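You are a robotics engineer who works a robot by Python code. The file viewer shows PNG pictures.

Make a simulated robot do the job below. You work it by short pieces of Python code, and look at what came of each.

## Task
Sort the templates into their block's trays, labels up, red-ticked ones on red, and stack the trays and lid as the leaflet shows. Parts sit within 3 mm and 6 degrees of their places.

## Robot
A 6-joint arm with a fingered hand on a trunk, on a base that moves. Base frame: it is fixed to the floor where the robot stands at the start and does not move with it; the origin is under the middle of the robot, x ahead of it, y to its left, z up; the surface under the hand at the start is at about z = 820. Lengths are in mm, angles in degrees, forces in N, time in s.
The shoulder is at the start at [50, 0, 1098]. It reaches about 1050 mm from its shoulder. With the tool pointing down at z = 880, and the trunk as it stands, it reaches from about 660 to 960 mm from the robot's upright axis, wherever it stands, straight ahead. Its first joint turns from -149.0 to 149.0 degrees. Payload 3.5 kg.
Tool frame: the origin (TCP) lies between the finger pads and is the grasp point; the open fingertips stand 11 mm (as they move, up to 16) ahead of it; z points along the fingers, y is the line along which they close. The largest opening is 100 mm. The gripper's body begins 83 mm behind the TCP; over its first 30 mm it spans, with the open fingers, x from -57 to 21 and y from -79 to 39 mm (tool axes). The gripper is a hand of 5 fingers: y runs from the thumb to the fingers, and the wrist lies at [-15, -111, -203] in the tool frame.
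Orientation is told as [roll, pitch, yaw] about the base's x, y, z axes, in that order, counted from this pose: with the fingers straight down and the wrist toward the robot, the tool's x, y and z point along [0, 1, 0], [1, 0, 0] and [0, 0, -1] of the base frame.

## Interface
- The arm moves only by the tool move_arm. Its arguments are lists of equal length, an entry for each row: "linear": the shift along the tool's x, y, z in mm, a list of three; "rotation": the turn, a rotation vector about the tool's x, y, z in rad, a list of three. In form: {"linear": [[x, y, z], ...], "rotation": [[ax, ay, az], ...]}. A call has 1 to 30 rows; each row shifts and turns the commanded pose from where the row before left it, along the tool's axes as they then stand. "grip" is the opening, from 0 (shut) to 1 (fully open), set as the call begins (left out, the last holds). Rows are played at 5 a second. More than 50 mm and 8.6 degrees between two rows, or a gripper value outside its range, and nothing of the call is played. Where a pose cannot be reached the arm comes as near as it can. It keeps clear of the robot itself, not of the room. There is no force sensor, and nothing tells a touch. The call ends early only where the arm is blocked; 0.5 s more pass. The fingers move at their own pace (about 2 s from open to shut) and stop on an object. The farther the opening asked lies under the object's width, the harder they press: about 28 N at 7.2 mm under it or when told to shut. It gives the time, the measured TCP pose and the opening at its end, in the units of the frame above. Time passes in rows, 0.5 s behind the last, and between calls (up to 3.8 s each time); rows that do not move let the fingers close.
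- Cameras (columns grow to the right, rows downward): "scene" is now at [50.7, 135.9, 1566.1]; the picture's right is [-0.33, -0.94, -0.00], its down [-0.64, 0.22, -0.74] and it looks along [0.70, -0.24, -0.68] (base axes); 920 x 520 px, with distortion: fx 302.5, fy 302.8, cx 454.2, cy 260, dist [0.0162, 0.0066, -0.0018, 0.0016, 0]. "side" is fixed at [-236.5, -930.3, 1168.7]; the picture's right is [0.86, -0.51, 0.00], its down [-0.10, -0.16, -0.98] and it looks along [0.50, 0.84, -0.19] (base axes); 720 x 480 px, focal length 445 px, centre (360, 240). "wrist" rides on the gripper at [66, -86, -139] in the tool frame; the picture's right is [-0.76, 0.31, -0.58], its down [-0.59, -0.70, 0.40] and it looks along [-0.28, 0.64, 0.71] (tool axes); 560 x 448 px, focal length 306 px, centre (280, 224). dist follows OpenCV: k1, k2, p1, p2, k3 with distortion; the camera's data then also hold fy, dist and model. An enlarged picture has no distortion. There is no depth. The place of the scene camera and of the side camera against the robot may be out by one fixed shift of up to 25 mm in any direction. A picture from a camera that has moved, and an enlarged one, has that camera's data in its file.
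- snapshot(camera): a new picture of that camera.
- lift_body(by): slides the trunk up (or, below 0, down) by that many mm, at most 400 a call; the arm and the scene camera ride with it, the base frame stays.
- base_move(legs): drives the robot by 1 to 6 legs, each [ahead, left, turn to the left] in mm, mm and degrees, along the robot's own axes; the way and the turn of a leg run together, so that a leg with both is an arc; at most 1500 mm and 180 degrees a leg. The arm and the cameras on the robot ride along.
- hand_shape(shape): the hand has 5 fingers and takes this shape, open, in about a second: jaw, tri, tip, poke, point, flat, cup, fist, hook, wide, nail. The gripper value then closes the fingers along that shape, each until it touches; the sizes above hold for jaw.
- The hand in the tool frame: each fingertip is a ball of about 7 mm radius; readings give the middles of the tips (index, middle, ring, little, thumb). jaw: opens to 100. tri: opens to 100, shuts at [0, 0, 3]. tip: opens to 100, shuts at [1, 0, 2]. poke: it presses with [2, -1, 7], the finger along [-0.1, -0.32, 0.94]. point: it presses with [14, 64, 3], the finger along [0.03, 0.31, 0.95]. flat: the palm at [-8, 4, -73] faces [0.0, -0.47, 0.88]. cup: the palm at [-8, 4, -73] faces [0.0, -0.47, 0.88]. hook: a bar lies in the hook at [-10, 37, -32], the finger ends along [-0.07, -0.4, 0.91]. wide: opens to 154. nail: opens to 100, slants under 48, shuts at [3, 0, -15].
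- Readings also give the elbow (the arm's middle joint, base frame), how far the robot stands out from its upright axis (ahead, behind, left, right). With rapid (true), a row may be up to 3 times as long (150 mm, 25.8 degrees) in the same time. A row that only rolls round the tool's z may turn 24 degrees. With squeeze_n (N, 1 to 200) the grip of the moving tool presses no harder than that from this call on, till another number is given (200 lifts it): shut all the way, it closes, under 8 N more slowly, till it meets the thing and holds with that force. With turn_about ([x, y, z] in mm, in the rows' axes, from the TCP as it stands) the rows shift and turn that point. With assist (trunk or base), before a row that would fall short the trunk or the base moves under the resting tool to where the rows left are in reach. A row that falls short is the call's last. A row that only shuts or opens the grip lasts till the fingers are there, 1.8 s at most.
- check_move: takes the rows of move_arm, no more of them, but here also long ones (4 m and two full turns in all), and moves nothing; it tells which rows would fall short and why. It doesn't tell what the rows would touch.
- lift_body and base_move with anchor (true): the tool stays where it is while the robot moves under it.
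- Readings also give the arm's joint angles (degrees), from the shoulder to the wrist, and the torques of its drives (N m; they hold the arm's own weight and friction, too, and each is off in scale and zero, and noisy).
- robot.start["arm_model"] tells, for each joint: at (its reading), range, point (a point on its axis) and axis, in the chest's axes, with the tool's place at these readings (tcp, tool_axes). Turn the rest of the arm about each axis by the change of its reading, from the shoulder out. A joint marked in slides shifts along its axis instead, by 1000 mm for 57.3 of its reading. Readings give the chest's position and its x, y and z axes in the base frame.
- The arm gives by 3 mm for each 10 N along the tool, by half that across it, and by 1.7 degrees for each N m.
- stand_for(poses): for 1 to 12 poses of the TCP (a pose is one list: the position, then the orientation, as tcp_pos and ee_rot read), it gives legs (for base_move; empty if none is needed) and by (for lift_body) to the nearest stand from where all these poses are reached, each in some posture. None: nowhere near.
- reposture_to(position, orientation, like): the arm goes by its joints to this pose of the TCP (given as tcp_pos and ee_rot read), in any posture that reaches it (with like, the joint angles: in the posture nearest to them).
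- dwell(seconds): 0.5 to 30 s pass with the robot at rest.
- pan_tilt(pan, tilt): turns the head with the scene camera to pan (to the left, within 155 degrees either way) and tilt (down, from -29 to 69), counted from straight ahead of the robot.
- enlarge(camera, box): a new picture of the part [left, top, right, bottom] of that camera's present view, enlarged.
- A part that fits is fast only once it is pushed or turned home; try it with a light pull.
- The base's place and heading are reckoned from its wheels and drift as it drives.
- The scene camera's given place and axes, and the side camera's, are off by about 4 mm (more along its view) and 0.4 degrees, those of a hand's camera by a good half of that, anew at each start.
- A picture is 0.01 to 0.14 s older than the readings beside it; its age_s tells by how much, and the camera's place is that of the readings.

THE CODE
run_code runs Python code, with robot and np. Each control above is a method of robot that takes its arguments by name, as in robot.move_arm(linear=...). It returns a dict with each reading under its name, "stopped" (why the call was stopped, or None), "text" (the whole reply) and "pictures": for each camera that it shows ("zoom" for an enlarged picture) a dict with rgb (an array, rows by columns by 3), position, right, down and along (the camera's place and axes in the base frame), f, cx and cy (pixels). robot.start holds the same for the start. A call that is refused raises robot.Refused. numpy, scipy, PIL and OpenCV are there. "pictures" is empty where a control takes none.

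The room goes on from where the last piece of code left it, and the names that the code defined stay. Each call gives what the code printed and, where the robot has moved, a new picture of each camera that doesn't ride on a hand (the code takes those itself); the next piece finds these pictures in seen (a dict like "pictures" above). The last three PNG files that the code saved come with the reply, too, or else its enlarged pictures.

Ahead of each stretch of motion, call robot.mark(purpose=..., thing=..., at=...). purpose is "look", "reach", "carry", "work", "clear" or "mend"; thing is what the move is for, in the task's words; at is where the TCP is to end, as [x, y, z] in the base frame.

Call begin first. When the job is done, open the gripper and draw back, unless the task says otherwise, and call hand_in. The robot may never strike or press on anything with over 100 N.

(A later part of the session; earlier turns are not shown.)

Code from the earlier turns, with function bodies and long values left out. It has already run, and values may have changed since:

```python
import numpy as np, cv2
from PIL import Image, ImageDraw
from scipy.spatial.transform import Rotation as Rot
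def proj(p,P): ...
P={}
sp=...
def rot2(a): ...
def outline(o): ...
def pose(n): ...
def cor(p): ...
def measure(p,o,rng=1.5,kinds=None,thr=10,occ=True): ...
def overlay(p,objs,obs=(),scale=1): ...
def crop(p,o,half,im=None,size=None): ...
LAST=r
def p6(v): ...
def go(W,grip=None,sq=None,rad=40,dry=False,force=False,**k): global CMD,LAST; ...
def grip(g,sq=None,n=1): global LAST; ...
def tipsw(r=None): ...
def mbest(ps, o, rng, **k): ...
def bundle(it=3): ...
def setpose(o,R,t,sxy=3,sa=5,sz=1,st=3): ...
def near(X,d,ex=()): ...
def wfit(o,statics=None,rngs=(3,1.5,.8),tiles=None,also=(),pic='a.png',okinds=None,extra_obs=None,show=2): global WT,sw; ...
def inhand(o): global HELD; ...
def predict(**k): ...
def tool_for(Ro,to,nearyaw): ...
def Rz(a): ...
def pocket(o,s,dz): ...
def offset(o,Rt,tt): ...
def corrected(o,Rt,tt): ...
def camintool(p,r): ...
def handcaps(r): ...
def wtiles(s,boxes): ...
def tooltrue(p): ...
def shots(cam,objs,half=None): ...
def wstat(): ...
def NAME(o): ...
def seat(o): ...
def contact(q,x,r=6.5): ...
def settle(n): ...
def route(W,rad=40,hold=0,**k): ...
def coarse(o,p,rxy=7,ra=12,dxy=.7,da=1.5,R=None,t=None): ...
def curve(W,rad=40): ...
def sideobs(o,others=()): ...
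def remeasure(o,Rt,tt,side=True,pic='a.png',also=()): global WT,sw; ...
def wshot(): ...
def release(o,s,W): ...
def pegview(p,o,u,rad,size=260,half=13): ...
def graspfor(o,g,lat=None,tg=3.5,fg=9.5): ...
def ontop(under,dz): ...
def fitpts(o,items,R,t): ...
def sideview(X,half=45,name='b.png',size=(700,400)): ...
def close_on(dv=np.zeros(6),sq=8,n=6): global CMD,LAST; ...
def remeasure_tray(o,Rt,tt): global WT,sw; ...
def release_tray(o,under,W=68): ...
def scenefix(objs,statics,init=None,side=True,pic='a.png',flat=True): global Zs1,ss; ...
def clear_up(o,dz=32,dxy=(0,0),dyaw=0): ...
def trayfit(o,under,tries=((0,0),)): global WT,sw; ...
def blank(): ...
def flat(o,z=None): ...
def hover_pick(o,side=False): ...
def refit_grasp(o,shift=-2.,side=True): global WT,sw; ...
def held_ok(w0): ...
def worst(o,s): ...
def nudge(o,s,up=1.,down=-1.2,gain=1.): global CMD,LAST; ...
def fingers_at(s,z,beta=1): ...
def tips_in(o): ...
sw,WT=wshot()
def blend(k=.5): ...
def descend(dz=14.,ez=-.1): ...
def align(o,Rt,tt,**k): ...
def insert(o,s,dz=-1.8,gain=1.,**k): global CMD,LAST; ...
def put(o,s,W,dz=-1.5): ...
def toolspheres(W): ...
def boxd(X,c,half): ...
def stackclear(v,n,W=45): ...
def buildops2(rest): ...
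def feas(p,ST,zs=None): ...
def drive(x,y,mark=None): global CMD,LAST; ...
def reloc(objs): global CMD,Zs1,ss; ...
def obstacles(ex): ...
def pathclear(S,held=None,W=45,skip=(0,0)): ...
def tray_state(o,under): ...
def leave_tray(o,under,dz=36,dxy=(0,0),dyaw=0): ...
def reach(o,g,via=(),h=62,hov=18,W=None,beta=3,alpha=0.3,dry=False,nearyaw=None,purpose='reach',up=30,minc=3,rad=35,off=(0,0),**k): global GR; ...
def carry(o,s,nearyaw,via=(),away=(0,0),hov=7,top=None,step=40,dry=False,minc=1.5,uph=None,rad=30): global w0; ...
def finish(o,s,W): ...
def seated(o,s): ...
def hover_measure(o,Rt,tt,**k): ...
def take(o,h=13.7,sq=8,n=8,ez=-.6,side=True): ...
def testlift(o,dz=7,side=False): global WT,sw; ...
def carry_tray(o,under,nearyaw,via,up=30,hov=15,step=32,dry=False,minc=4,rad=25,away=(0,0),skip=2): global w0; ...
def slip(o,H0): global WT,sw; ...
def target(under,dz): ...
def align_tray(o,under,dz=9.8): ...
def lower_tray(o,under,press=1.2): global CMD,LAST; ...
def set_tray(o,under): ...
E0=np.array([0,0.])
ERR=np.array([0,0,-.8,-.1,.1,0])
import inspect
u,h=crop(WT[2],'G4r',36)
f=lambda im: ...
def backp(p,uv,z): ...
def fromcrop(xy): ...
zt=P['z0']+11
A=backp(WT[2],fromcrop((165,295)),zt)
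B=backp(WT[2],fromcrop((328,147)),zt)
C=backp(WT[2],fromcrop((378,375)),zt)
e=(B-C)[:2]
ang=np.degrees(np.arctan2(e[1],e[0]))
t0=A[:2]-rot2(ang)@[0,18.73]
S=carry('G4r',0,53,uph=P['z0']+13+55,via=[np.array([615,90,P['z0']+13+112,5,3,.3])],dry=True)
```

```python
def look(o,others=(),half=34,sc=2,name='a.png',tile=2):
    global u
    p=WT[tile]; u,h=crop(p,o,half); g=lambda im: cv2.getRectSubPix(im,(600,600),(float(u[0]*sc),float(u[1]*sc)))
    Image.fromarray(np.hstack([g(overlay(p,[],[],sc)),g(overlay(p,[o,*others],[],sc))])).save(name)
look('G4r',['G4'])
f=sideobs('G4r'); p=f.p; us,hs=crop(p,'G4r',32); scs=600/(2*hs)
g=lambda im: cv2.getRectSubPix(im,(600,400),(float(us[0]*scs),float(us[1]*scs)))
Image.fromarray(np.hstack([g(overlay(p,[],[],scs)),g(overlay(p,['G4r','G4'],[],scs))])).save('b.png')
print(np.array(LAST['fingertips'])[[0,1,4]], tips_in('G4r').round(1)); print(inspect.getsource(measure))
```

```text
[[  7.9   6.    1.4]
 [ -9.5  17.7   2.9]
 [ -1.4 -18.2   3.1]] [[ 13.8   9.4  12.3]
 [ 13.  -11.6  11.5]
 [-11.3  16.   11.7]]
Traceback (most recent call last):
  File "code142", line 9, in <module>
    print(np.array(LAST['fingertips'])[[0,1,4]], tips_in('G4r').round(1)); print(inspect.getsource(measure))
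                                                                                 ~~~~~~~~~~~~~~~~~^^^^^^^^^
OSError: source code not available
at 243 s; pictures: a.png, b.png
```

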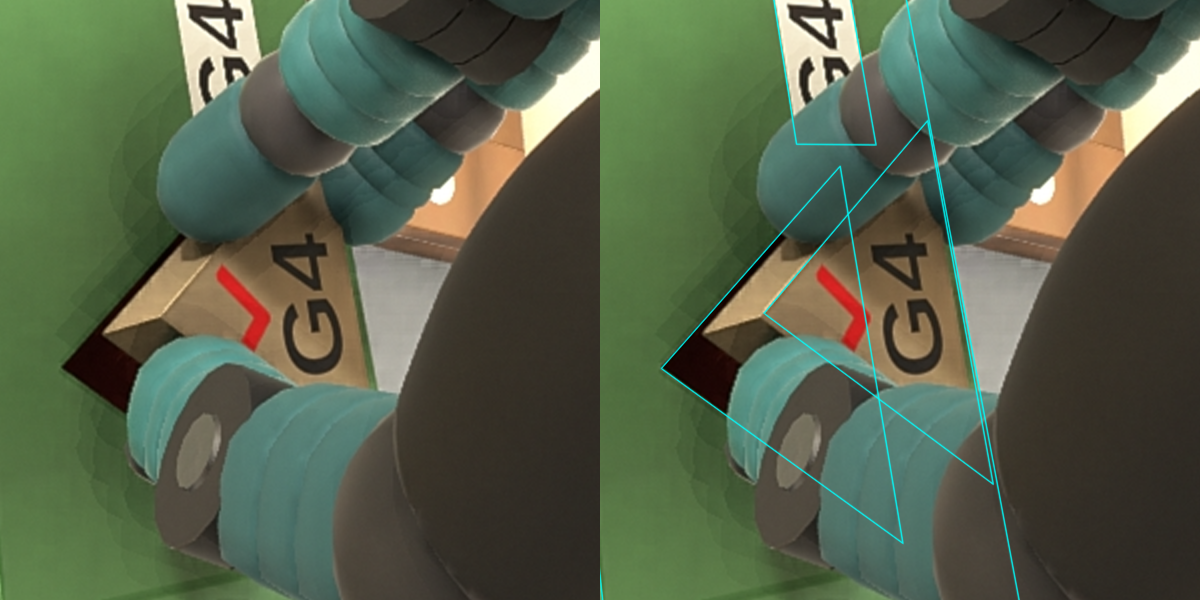

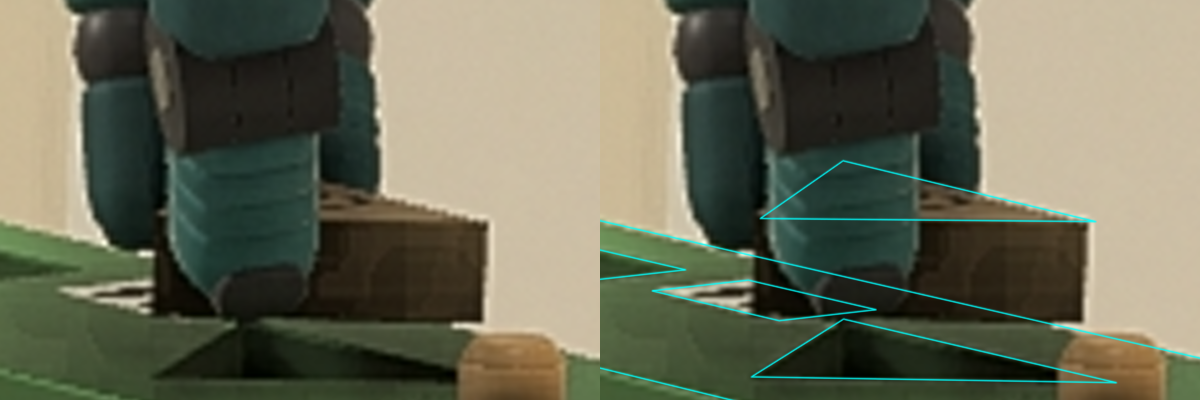

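```python
from scipy.optimize import least_squares
def manfit(o,pts,lines=(),sig=(3,3,3,6,3,3)):
    # pts: (pic,uv,Xmodel,w) ; lines: (pic,uv,A,B,w)
    R0,t0=pose(o)
    def mk(x): return Rot.from_rotvec(np.radians([x[4],x[5],x[3]])).as_matrix()@R0,t0+x[:3]
    def res(x):
        R,t=mk(x); r=[]
        for p,uv,X,w in pts: r+=list((proj(cor(p),R@np.array(X,float)+t)[0]-uv)*w)
        for p,uv,A,B,w in lines:
            a,b=proj(cor(p),np.array([A,B],float)@R.T+t); e=(b-a)/np.linalg.norm(b-a); r.append(((uv-a)@[e[1],-e[0]])*w)
        return np.r_[r,x/np.array(sig)]
    s=least_squares(res,np.zeros(6)); print('  manfit',s.x.round(2),'res',s.fun.round(1)); return mk(s.x)
W_=lambda xy:(np.array(xy,float)-299.5)/2+u
S_=lambda xy:(np.array(xy,float)-[299.5,199.5])/scs+us
AP=(0,18.73); V1=(21.1,-9.37); V2=(-21.1,-9.37); w=WT[2]
print(scs)
ws=scs/3
pts=[(w,W_((162,316)),(*AP,11),1),(w,W_((104,332)),(*AP,0),1),(p,S_((157,213)),(*AP,11),ws*.6),(p,S_((155,320)),(*AP,0),ws),(p,S_((488,222)),(*V2,11),ws),(p,S_((484,320)),(*V2,0),ws)]
lines=[(w,W_((368,385)),(*V1,11),(*V2,11),1),(w,W_((341,232)),(*V1,11),(*V2,11),1),(w,W_((213,255)),(*AP,11),(*V1,11),.7),(w,W_((186,242)),(*AP,0),(*V1,0),1)]
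R,t=manfit('G4r',pts,lines); setpose('G4r',R,t,.3,.6,.3,.6); inhand('G4r'); offset('G4r',*pocket('G4r',0,7)); print(tips_in('G4r').round(1))
look('G4r',[]); Image.fromarray(np.hstack([g(overlay(p,[],[],scs)),g(overlay(p,['G4r'],[],scs))])).save('b.png')
```

```text
5.143271562197227
  manfit [-1.07 -0.71  0.11 -1.15 -0.89  1.15] res [-0.7 -0.8 -0.8  0.9 -0.4  0.3 -0.8 -1.1  0.9 -0.4  1.2  1.2 -0.6 -0.7 -0.1 -0.3 -0.4 -0.2  0.  -0.2 -0.3  0.4]
  in hand [-6.61 -0.58 14.57]
  off [ 0.45  2.34 -1.18] rot [ 0.06  0.13 -0.76] worst corner xy 2.63 z -1.22 -1.14
[[ 14.1   8.9  12.2]
 [ 13.8 -12.2  11.9]
 [-11.1  15.   11.1]]
at 243 s; pictures: a.png, b.png
```

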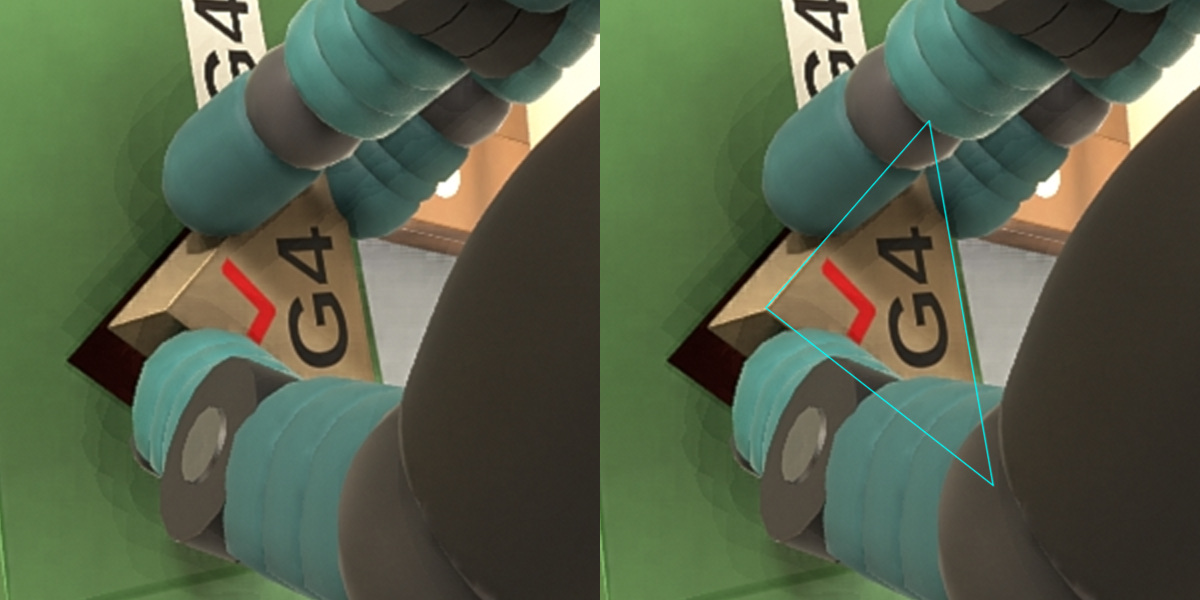

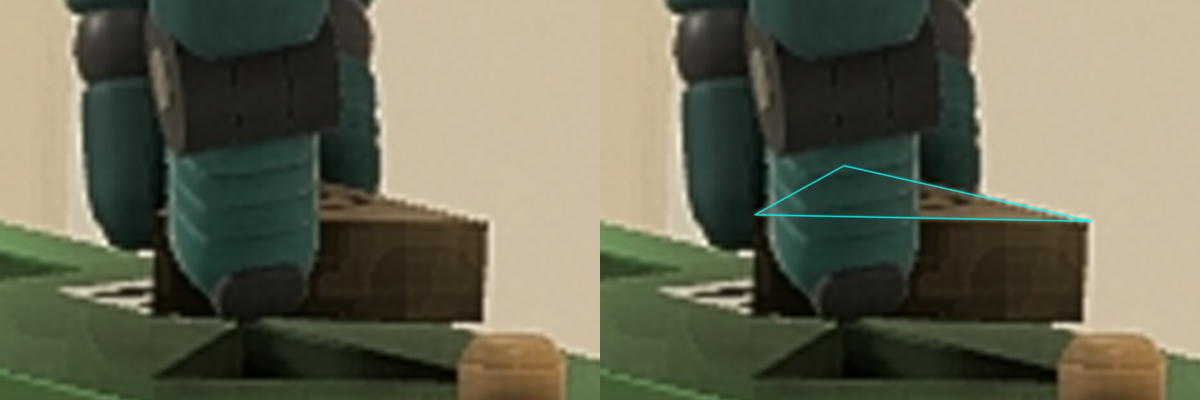

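```python
E0[:]=[-2.4,1.0]
Rt,tt=pocket('G4r',0,1.2); ob,oo=align('G4r',Rt,tt,pic=None); print('margin',worst('G4r',0))
look('G4r',['G4'])
def slook(o,others=(),half=32,name='b.png'):
    global us,scs,sp
    f=sideobs(o); sp=f.p; us,hs=crop(sp,o,half); scs=600/(2*hs)
    g=lambda im: cv2.getRectSubPix(im,(600,400),(float(us[0]*scs),float(us[1]*scs)))
    Image.fromarray(np.hstack([g(overlay(sp,[],[],scs)),g(overlay(sp,[o,*others],[],scs))])).save(name)
slook('G4r',['G4'])
```

```text
step [-0.58 -1.9  -4.64  0.77  0.14 -0.02]
1 rows r 574..574 j6 -58..-58 j7 -61..-61 leaflet 190
 at [656.56 212.51 926.9   55.29   3.6    0.  ] err [-1.11  1.31  0.84 -0.21  0.04  0.1 ] open 15.4 stopped None chest z 1201.4 t 244.0
 static edges 50 bad 1 shot [-1.1  -0.74 -0.67] [ 0.06 -0.1  -0.02]
 static edges 50 bad 1 shot [-1.06 -0.68 -0.65] [ 0.05 -0.1  -0.03]
  G4r edges 3 bad 0 [661.43 208.68  92.45  84.74   0.18   0.08] sd [0.18 0.21 0.6  0.14 0.51 0.52]
  true-cmd [-1.99  2.24  0.48 -0.3   0.11  0.07] | read-cmd [-1.11  1.31  0.84 -0.21  0.04  0.1 ] | cam-cmd [-0.68  2.39 -0.25 -0.22  0.05  0.11]
  off [0.29 0.47 0.31] rot [0.18 0.07 2.18] worst corner xy 1.37 z 0.23 0.37
  in hand [-6.55 -0.64 13.89]
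margin -0.0873117446899414
at 244 s; pictures: scene, side, a.png, b.png
```

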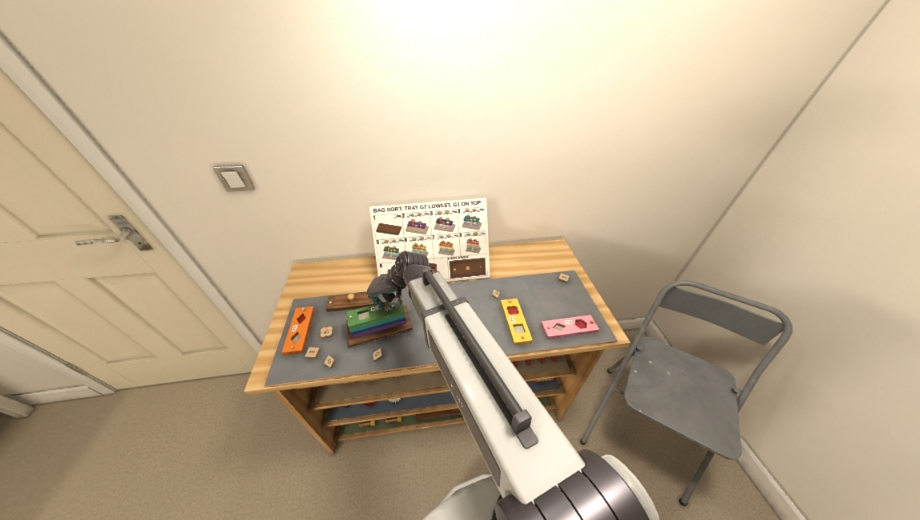

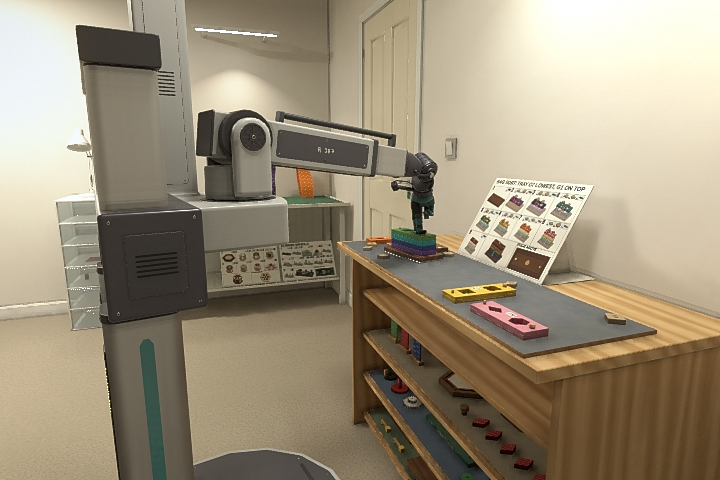

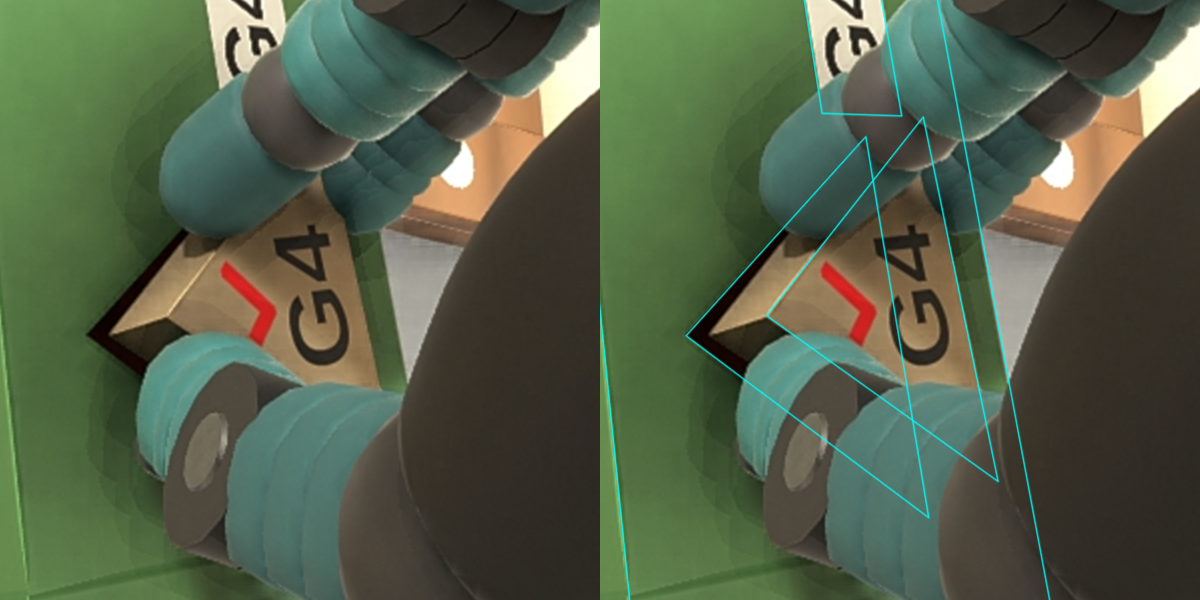

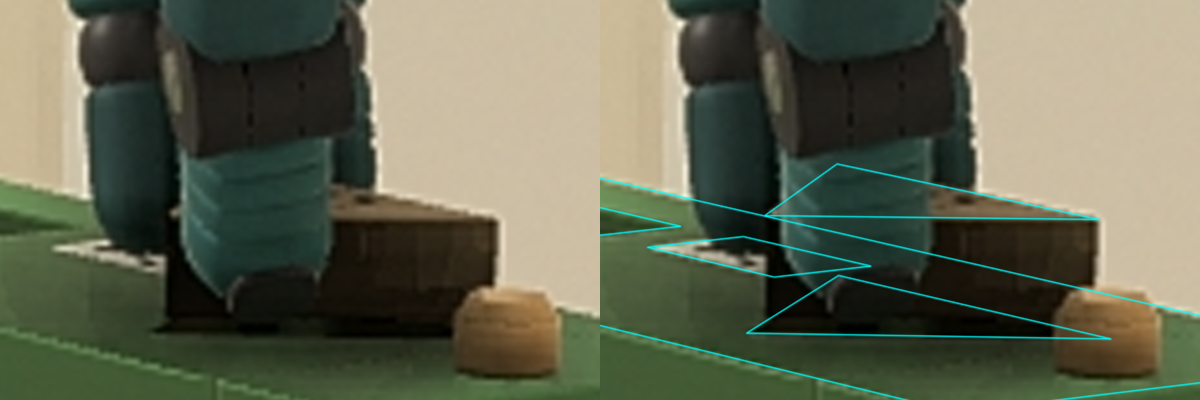

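```python
E0[:]=[-2.1,2.0]
r=put('G4r',0,40)
```

```text
step [-0.07 -0.17 -3.01 -2.18  0.    0.  ]
 at [656.36 212.91 924.5   53.39   4.2   -0.1 ] err [-1.25  1.88  1.45  0.07  0.64  0.  ] open 15.4 stopped None chest z 1201.4 t 244.6
 static edges 52 bad 1 shot [ 0.01  0.18 -0.02] [ 0.01  0.03 -0.03]
 static edges 52 bad 0 shot [ 0.08  0.23 -0.02] [-0.    0.04 -0.04]
  G4r edges 2 bad 0 [661.7  208.38  92.2   82.62  -0.69  -1.5 ] sd [0.16 0.21 0.55 0.12 0.47 0.48]
  true-cmd [-1.9   2.26  0.94  0.03  0.55  0.03] | read-cmd [-1.25  1.88  1.45  0.07  0.64  0.  ] | cam-cmd [-2.45  3.05  0.67  0.02  0.57  0.02]
  off [ 0.56  0.17 -0.61] rot [-0.72 -1.49  1.93] worst corner xy 1.35 z -1.09 -0.09
  in hand [-6.77 -0.38 13.54]
  margin to the pocket wall -0.26
NOT RELEASED
at 245 s; pictures: scene, side, a.png
```

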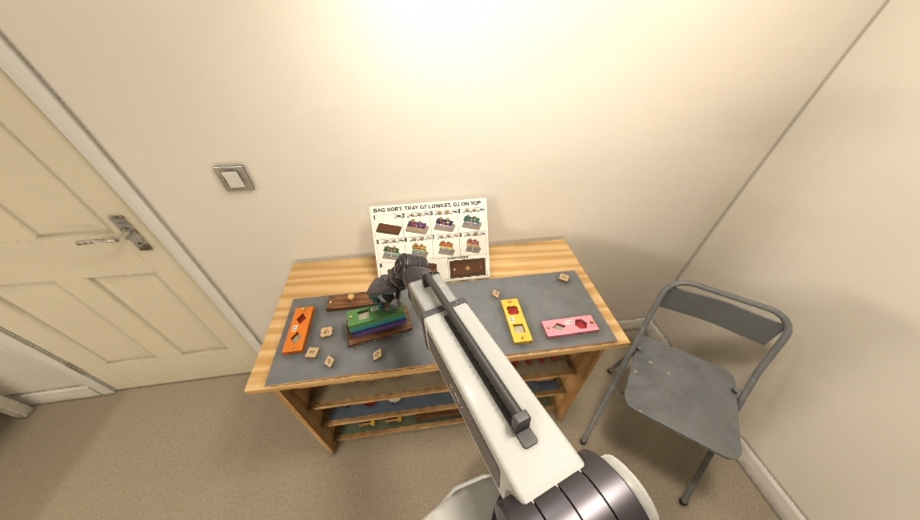

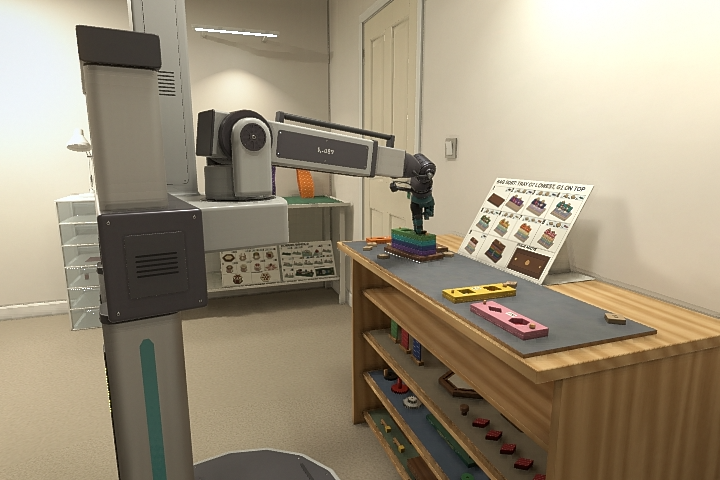

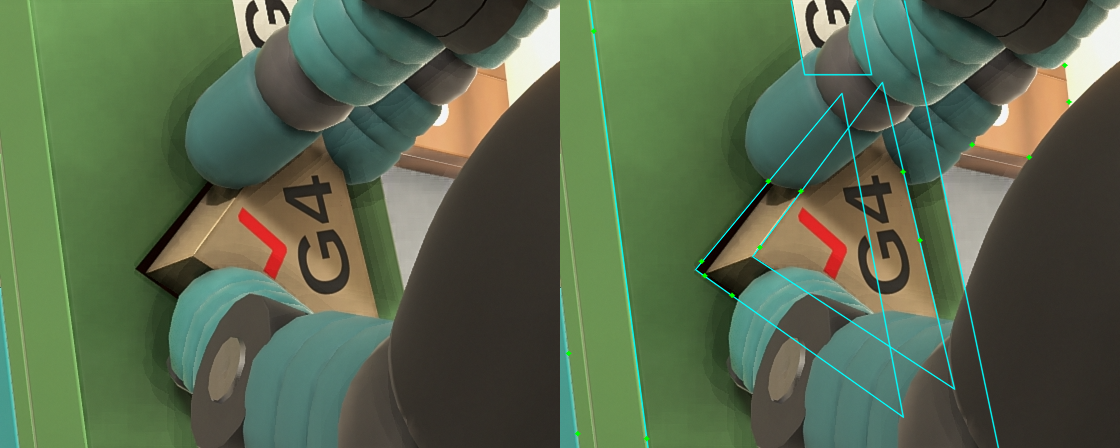

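```python
look('G4r',['G4']); slook('G4r',['G4'])
Rt,tt=pocket('G4r',0,0); Ro,to=pose('G4r'); q=np.c_[outline('G4r'),np.zeros(3)]; print((q@Ro.T+to-tt)@Rt-q); print(np.array(LAST['fingertips'])[[0,1,4]])
```

```text
[[ 0.5  -1.26 -0.09]
 [ 0.47  0.16 -0.64]
 [-0.47 -0.58 -1.09]]
[[  7.9   6.    1.4]
 [ -8.9  19.1   3.2]
 [ -1.1 -17.8   2. ]]
at 245 s; pictures: a.png, b.png
```

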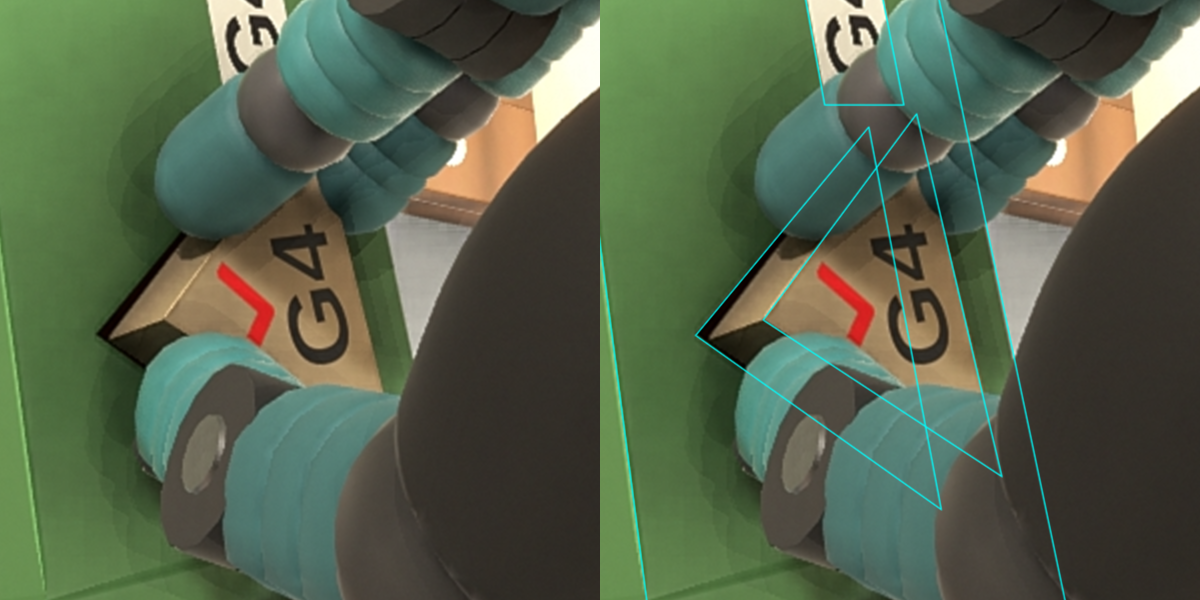

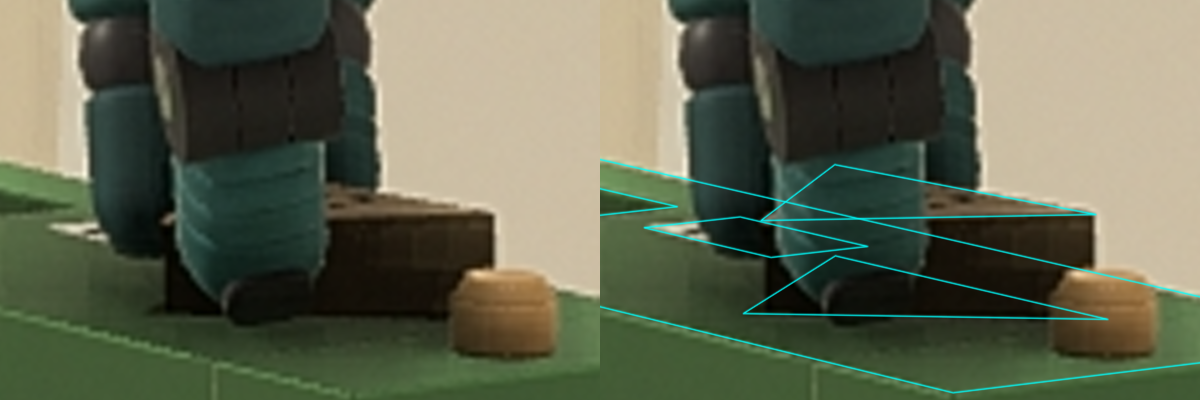

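```python
m=nudge('G4r',0,up=1.3,down=-1.5,gain=1.)
Rt,tt=pocket('G4r',0,0); Ro,to=pose('G4r'); print((q@Ro.T+to-tt)@Rt-q); look('G4r',['G4']); slook('G4r',['G4'])
```

```text
step [-0.39  0.03 -0.2  -1.93  0.    0.  ]
 at [656.06 212.91 924.6   51.39   4.1    0.  ] err [-1.16  1.85  1.75 -0.01  0.54  0.1 ] open 15.4 stopped None chest z 1201.4 t 245.6
 static edges 55 bad 0 shot [-1.07 -0.38 -0.26] [ 0.02 -0.09 -0.03]
 static edges 54 bad 0 shot [-1.03 -0.32 -0.26] [ 0.01 -0.08 -0.03]
  G4r edges 2 bad 0 [660.65 208.41  89.56  82.45  -0.34  -2.07] sd [0.18 0.2  0.51 0.13 0.47 0.46]
  true-cmd [-1.9   2.33  1.19 -0.08  0.62  0.06] | read-cmd [-1.16  1.85  1.75 -0.01  0.54  0.1 ] | cam-cmd [-1.06  2.09  1.09 -0.03  0.62  0.12]
  off [-0.49  0.19 -0.78] rot [-0.33 -2.07 -0.72] worst corner xy 0.77 z -1.45 -0.32
  in hand [-6.29 -0.56 13.73]
  margin to the pocket wall 0.37
[[ 0.08  0.76 -0.32]
 [ 0.08  0.23 -0.56]
 [ 0.43  0.48 -1.45]]
at 246 s; pictures: scene, side, a.png, b.png
```

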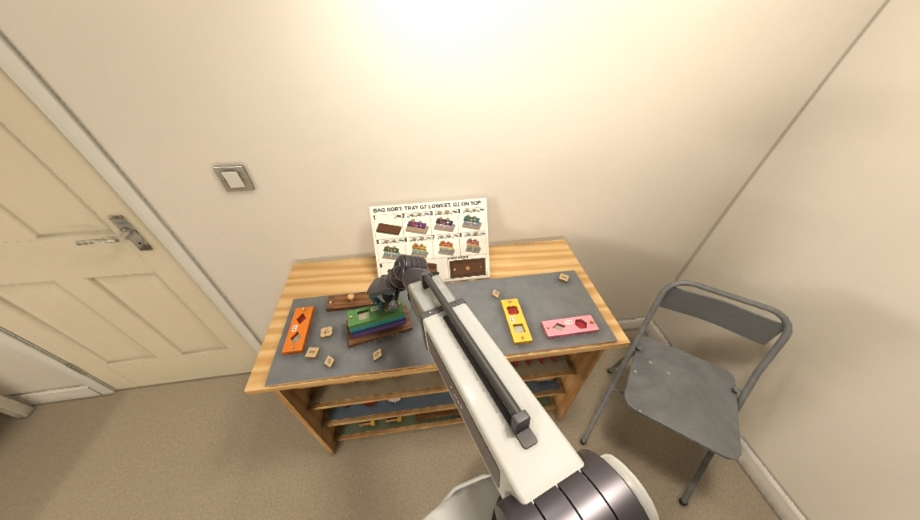

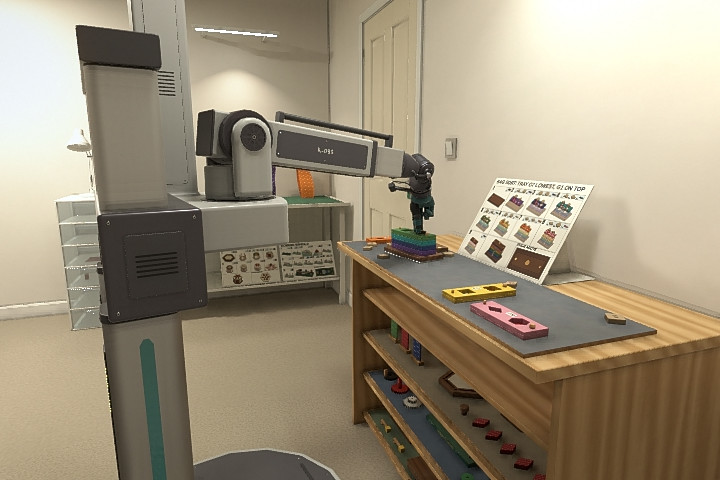

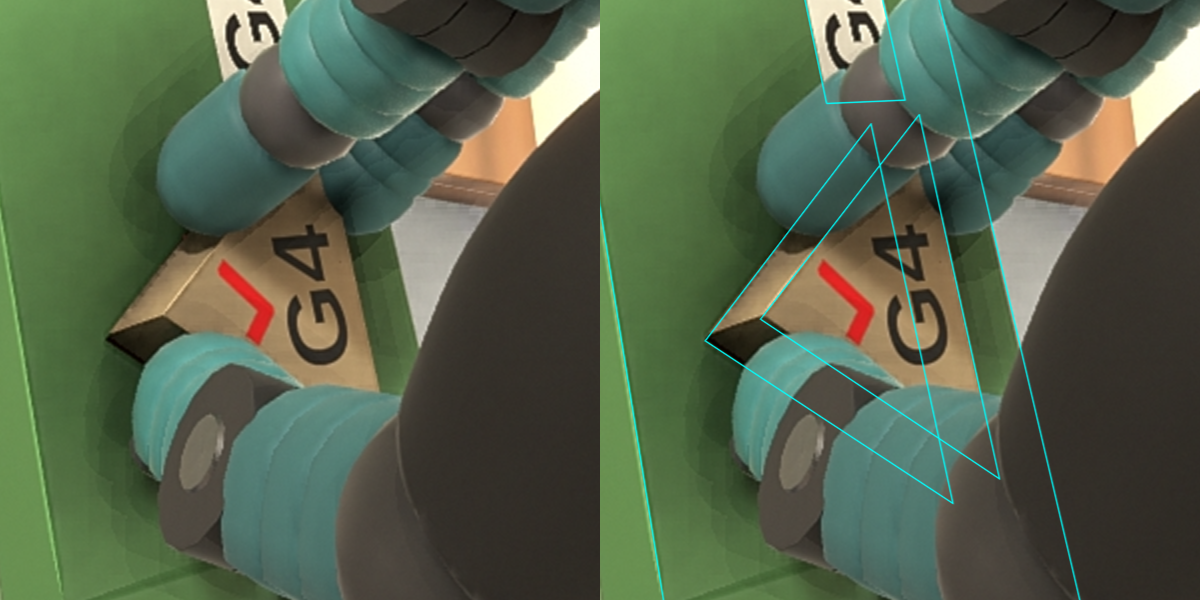

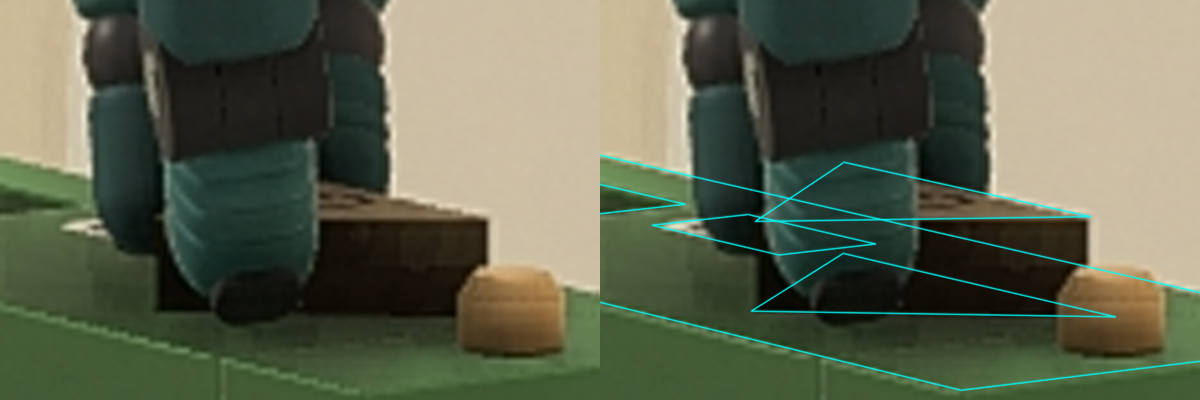

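```python
release('G4r',0,38)
```

```text
at [655.96 212.81 924.8   51.39   4.1    0.1 ] err [-1.26  1.75  1.95 -0.01  0.54  0.2 ] open 42.0 stopped None chest z 1201.4 t 247.5
 tips [[8.9, 27.8, 3.8], [-8.9, 26.5, 3.0], [0.8, -30.0, 2.3]]
 static edges 56 bad 3 shot [-0.86 -0.26 -0.26] [ 0.01 -0.04 -0.04]
  G4r edges 3 bad 0 [661.11 208.45  90.02  71.19   0.14   0.2 ] sd [0.14 0.11 0.2  0.11 0.31 0.28]
  true-cmd [-1.95  2.11  1.42 -0.06  0.59  0.19] | read-cmd [-1.26  1.75  1.95 -0.01  0.54  0.2 ] | cam-cmd [-1.15  1.89  1.3  -0.01  0.62  0.25]
  off [-0.08  0.32 -0.04] rot [ 0.14  0.2  -0.31] worst corner xy 0.42 z -0.12 0.03
at 247 s; pictures: scene, side, a.png
```

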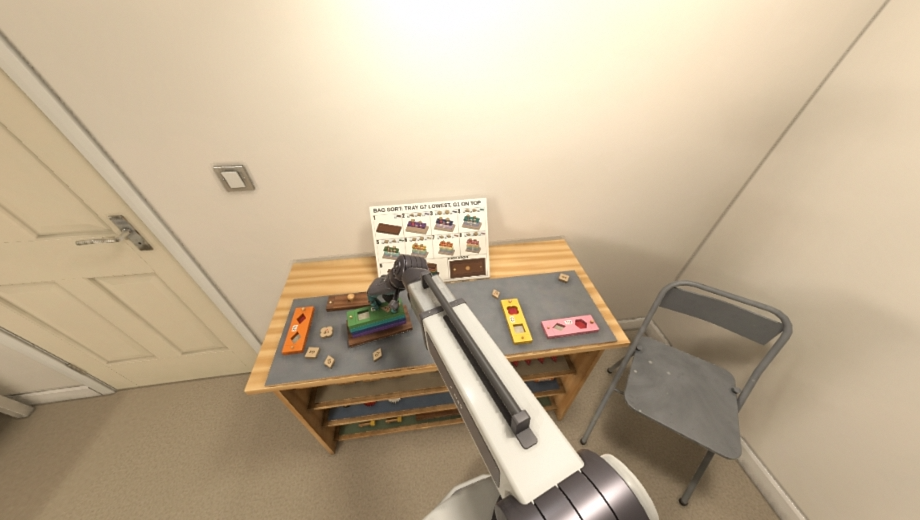

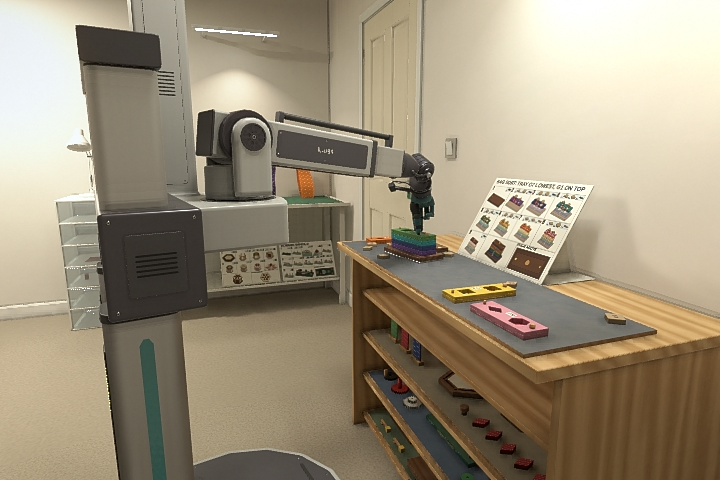

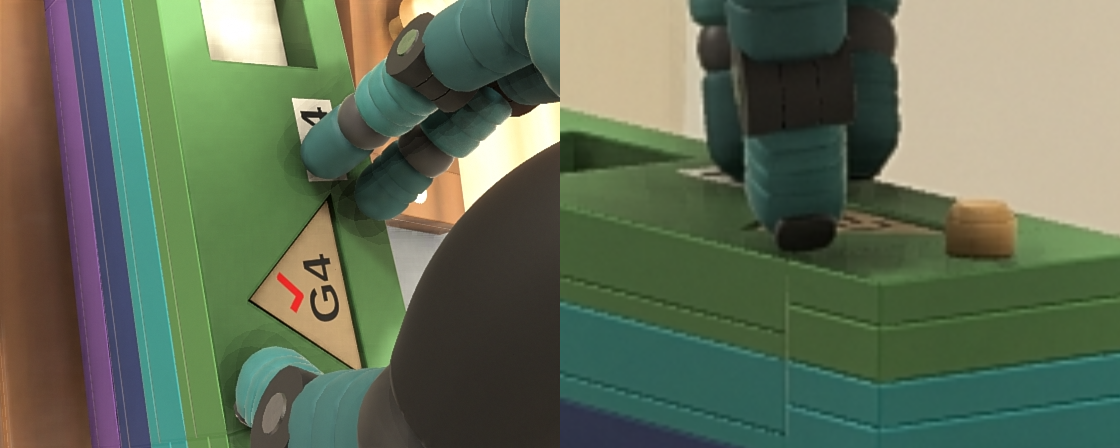

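```python
seated('G4r',0)
ERR[:3]=[-2.5,1.5,1.8]; E0[:]=[-2.5,1.5]
via=[np.array([650,90,P['z0']+13+110,33,3,.3])]
S=reach('G4w',180,up=24,via=via,dry=True)
r=reach('G4w',180,up=24,via=via); ob=hover_pick('G4w',side=True)
```

```text
grasp [ 649.6  -453.12] -47.757093702794805 opening 45.5
18 rows r 531..712 j6 -57..-43 j7 -56..14 leaflet 102
  least clearance 8.9 to G4w at row 17 [23, 23, 58, 99, 142, 132, 102, 82, 66, 62, 70, 90, 78, 59, 49, 23, 8]
grasp [ 649.6  -453.12] -47.757093702794805 opening 45.5
18 rows r 531..712 j6 -57..-43 j7 -56..14 leaflet 102
  least clearance 8.9 to G4w at row 17 [23, 23, 58, 99, 142, 132, 102, 82, 66, 62, 70, 90, 78, 59, 49, 23, 8]
18 rows r 531..712 j6 -57..-43 j7 -56..14 leaflet 102
 at [ 646.24 -452.9   858.8   -47.51    2.8    -0.1 ] err [-5.86  1.72  2.24  0.15 -0.1  -0.4 ] open 46.3 stopped None chest z 1201.4 t 252.1
 static edges 0 bad 0 shot [0.2  0.63 0.67] [ 0.06 -0.   -0.04]
  G4w edges 5 bad 0 [ 647.17 -450.27  132.23    0.      0.      0.  ] sd [0.15 0.14 0.15 0.   0.   0.  ]
  true-cmd [-5.73  1.04  1.76  0.1  -0.08 -0.48] | read-cmd [-5.86  1.72  2.24  0.15 -0.1  -0.4 ] | cam-cmd [-4.25  1.31  2.55  0.18 -0.05 -0.61]
at 252 s; pictures: scene, side, a.png
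```

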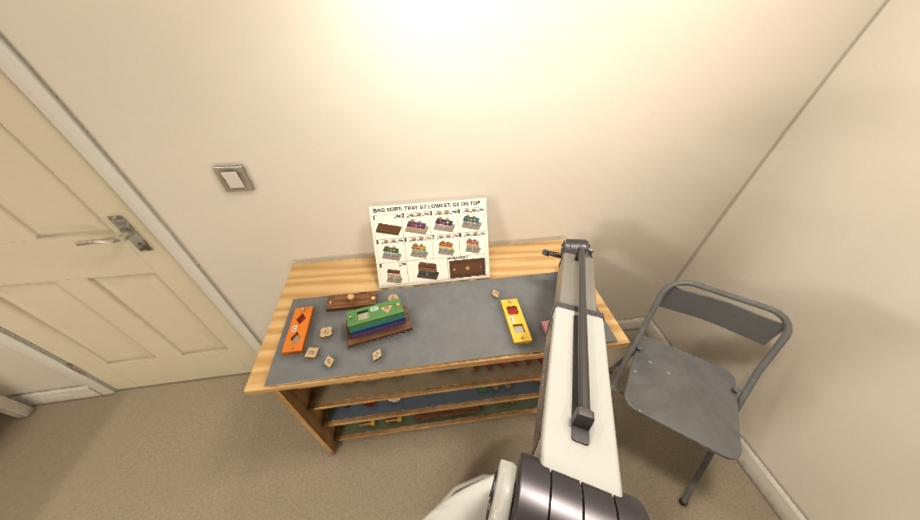

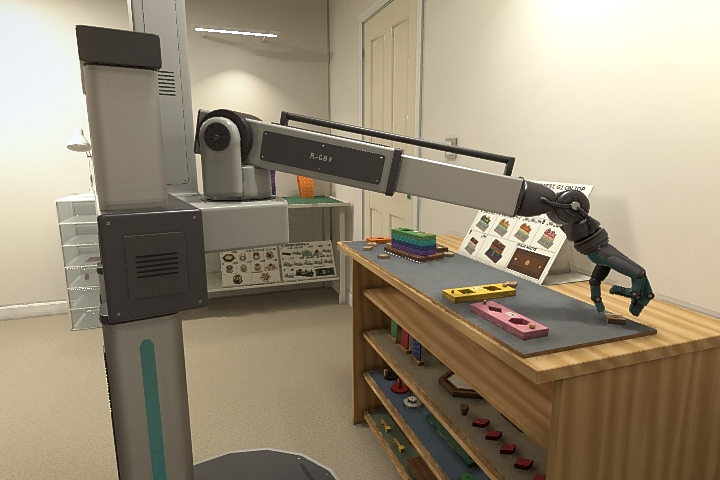

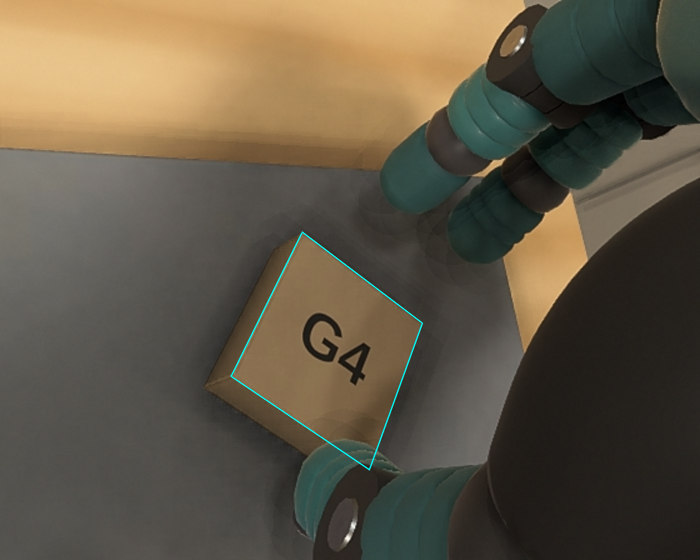

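```python
E0[:]=[-4.6,1.3]
ob,oo=take('G4w',13.8,8,8,ez=1.5)
```

```text
step [  2.46   0.43 -15.9   -0.21   0.18   0.48]
3 rows r 713..718 j6 -43..-43 j7 14..15 leaflet 182
 at [ 650.54 -454.2   844.6   -48.01    3.1     0.5 ] err [-4.02 -0.01  3.94 -0.14  0.02 -0.28] open 46.3 stopped None chest z 1201.4 t 253.1
 static edges 6 bad 0 shot [0.28 0.9  0.09] [ 0.03  0.05 -0.07]
  true-cmd [-4.56  0.13  3.56 -0.22 -0.03 -0.27] | read-cmd [-4.02 -0.01  3.94 -0.14  0.02 -0.28] | cam-cmd [-3.22  0.24  3.88 -0.22  0.05 -0.33]
  to grasp [ 0.38 -1.09] height 15.86
 at [ 651.14 -453.8   842.4   -48.01    3.1     0.4 ] err [-3.42  0.39  4.42 -0.14  0.02 -0.38] open 27.6 stopped None chest z 1201.4 t 255.3
 tips [[9.4, 20.6, 4.0], [-7.9, 19.7, 4.8], [0.2, -23.3, 3.0]]
Traceback (most recent call last):
  File "code150", line 2, in <module>
    ob,oo=take('G4w',13.8,8,8,ez=1.5)
          ~~~~^^^^^^^^^^^^^^^^^^^^^^^
  File "code98", line 3, in take
    dz=h-hh; close_on(np.array([0,0,dz*1.3 if abs(dz)>.4 else 0,0,0,0]),sq,n); return refit_grasp(o,side=side)
                                                                                      ~~~~~~~~~~~^^^^^^^^^^^^^
  File "code73", line 4, in refit_grasp
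    wfit(None,statics=near(CMD,260,[o]),tiles=WT,pic=None,rngs=(3,1.5))
    ~~~~^^^^^^^^^^^^^^^^^^^^^^^^^^^^^^^^^^^^^^^^^^^^^^^^^^^^^^^^^^^^^^^
ValueError: need at least one array to concatenate
at 255 s; pictures: scene, side, 1381_zoom.png, 1382_zoom.png, 1383_zoom.png
```

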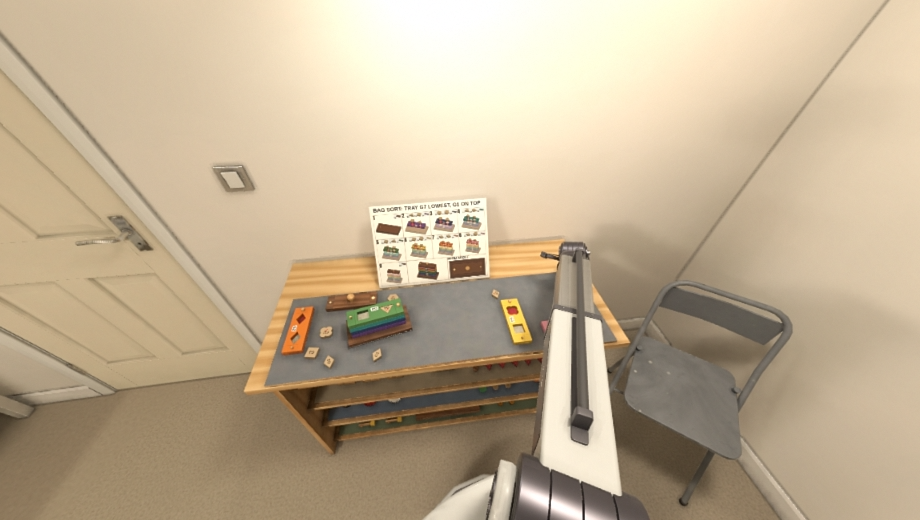

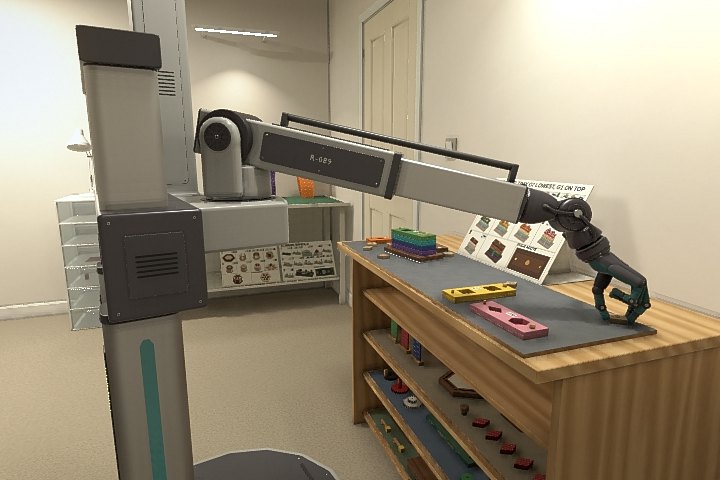

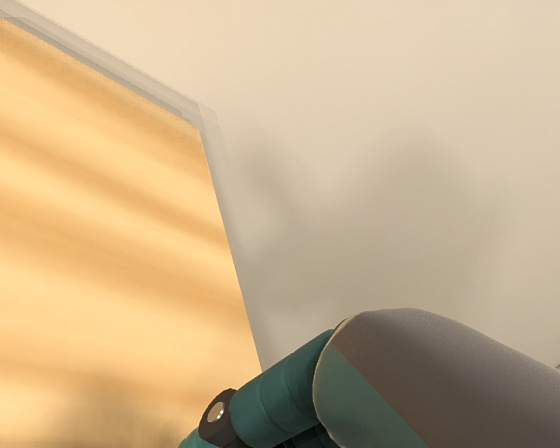

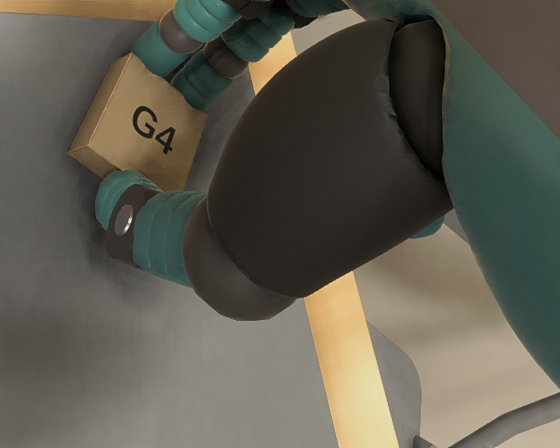

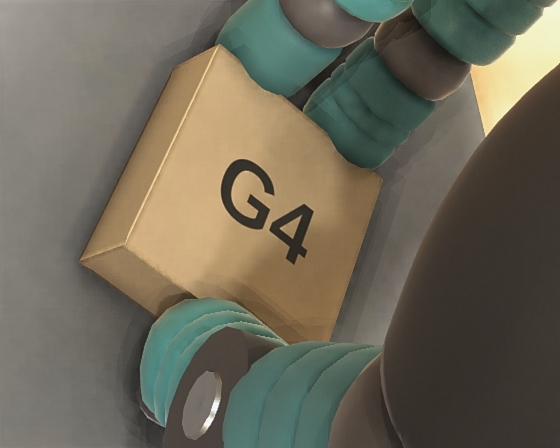

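```python
o='G4w'; R,t=pose(o); R,t=coarse(o,WT[2],7,12,.7,1.5,R,t); setpose(o,R,t,3,6,.3,1.); f=sideobs(o)
ob,oo=wfit(o,tiles=WT,rngs=(1.5,1,.8),extra_obs=f); wstat(); inhand(o); print(tips_in(o).round(1)); slook(o)
```

```text
coarse 4.15 -1.5 [ 4.2 -2.8  0. ]
 static edges 0 bad 0 shot [-0.03  0.45  0.29] [ 0.04  0.03 -0.05]
  G4w edges 6 bad 0 [ 650.85 -452.8   130.39   -0.1     0.11    0.14] sd [0.55 0.3  0.18 0.2  0.22 0.18]
  true-cmd [-3.38  1.03  3.61 -0.14  0.03 -0.33] | read-cmd [-3.42  0.39  4.42 -0.14  0.02 -0.38] | cam-cmd [-2.5   1.69  3.78 -0.06  0.12 -0.35]
  in hand [ 0.71 -0.38 13.32]
[[-20.8  -9.8   8.7]
 [-20.3   7.6   8.9]
 [ 22.9   0.6  10.4]]
at 255 s; pictures: a.png, b.png
```

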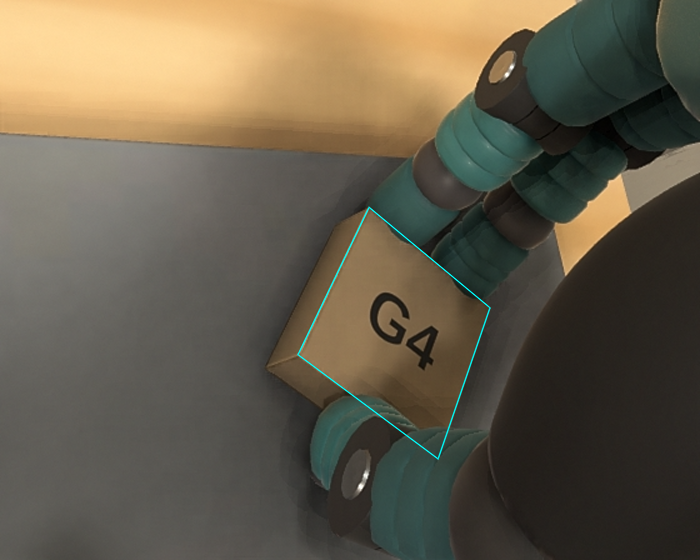

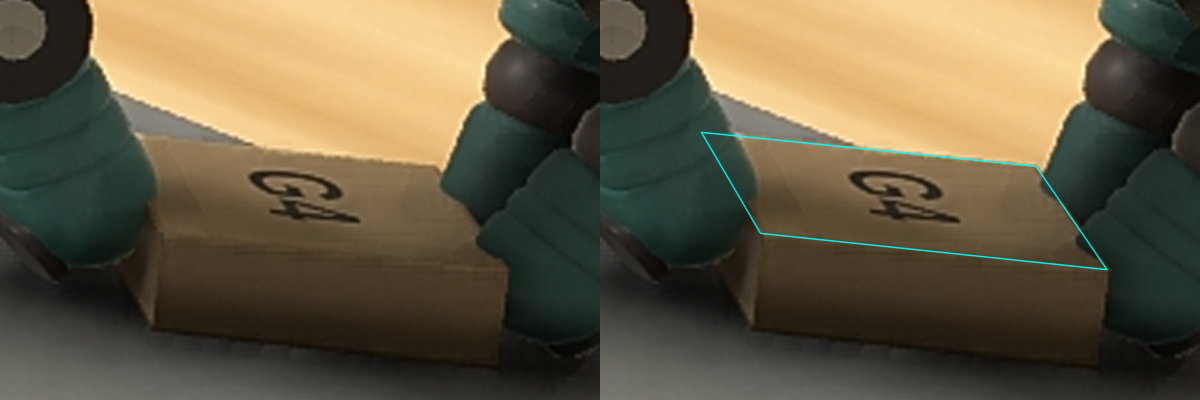

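```python
ERR[:3]=[-1.8,1.0,2.2]
via=[np.array([650,90,P['z0']+13+112,-12,3,.3])]
ob,oo=carry('G4w',90,0,uph=P['z0']+13+50,via=via,step=45)
```

```text
20 rows r 516..715 j6 -52..-44 j7 12..27 leaflet 101
  least clearance 4.8 to G4 at row 19 [163, 148, 115, 84, 65, 58, 60, 74, 89, 120, 144, 108, 68, 34, 18, 21, 25, 19, 4]
  end [661.34 281.23 929.72   2.03   2.98   0.27]
20 rows r 516..715 j6 -52..-44 j7 12..27 leaflet 101
 at [658.85 282.22 930.2    2.19   3.4    0.2 ] err [-2.49  0.98  0.48  0.16  0.42 -0.07] open 26.1 stopped None chest z 1202.9 t 260.9
 static edges 53 bad 6 shot [-0.35 -0.62 -0.53] [-0.03 -0.04 -0.03]
  coarse 5.19 2.0 [-0.5 -0.5  0. ]
 static edges 56 bad 3 shot [-0.29 -0.6  -0.48] [-0.04 -0.03 -0.03]
  G4w edges 6 bad 0 [ 658.41  283.7  -177.73   88.93   -1.02   -0.04] sd [0.1  0.08 0.17 0.08 0.21 0.2 ]
  true-cmd [-2.04  3.02  0.6   0.14  0.39 -0.17] | read-cmd [-2.49  0.98  0.48  0.16  0.42 -0.07] | cam-cmd [-1.83  3.58 -0.18  0.14  0.38 -0.16]
  off [-0.69  1.48 -1.29] rot [-1.02 -0.03  1.94] worst corner xy 2.36 z -1.58 -1.01
  in hand [ 0.24 -0.89 13.04]
at 261 s; pictures: scene, side, a.png, b.png
```

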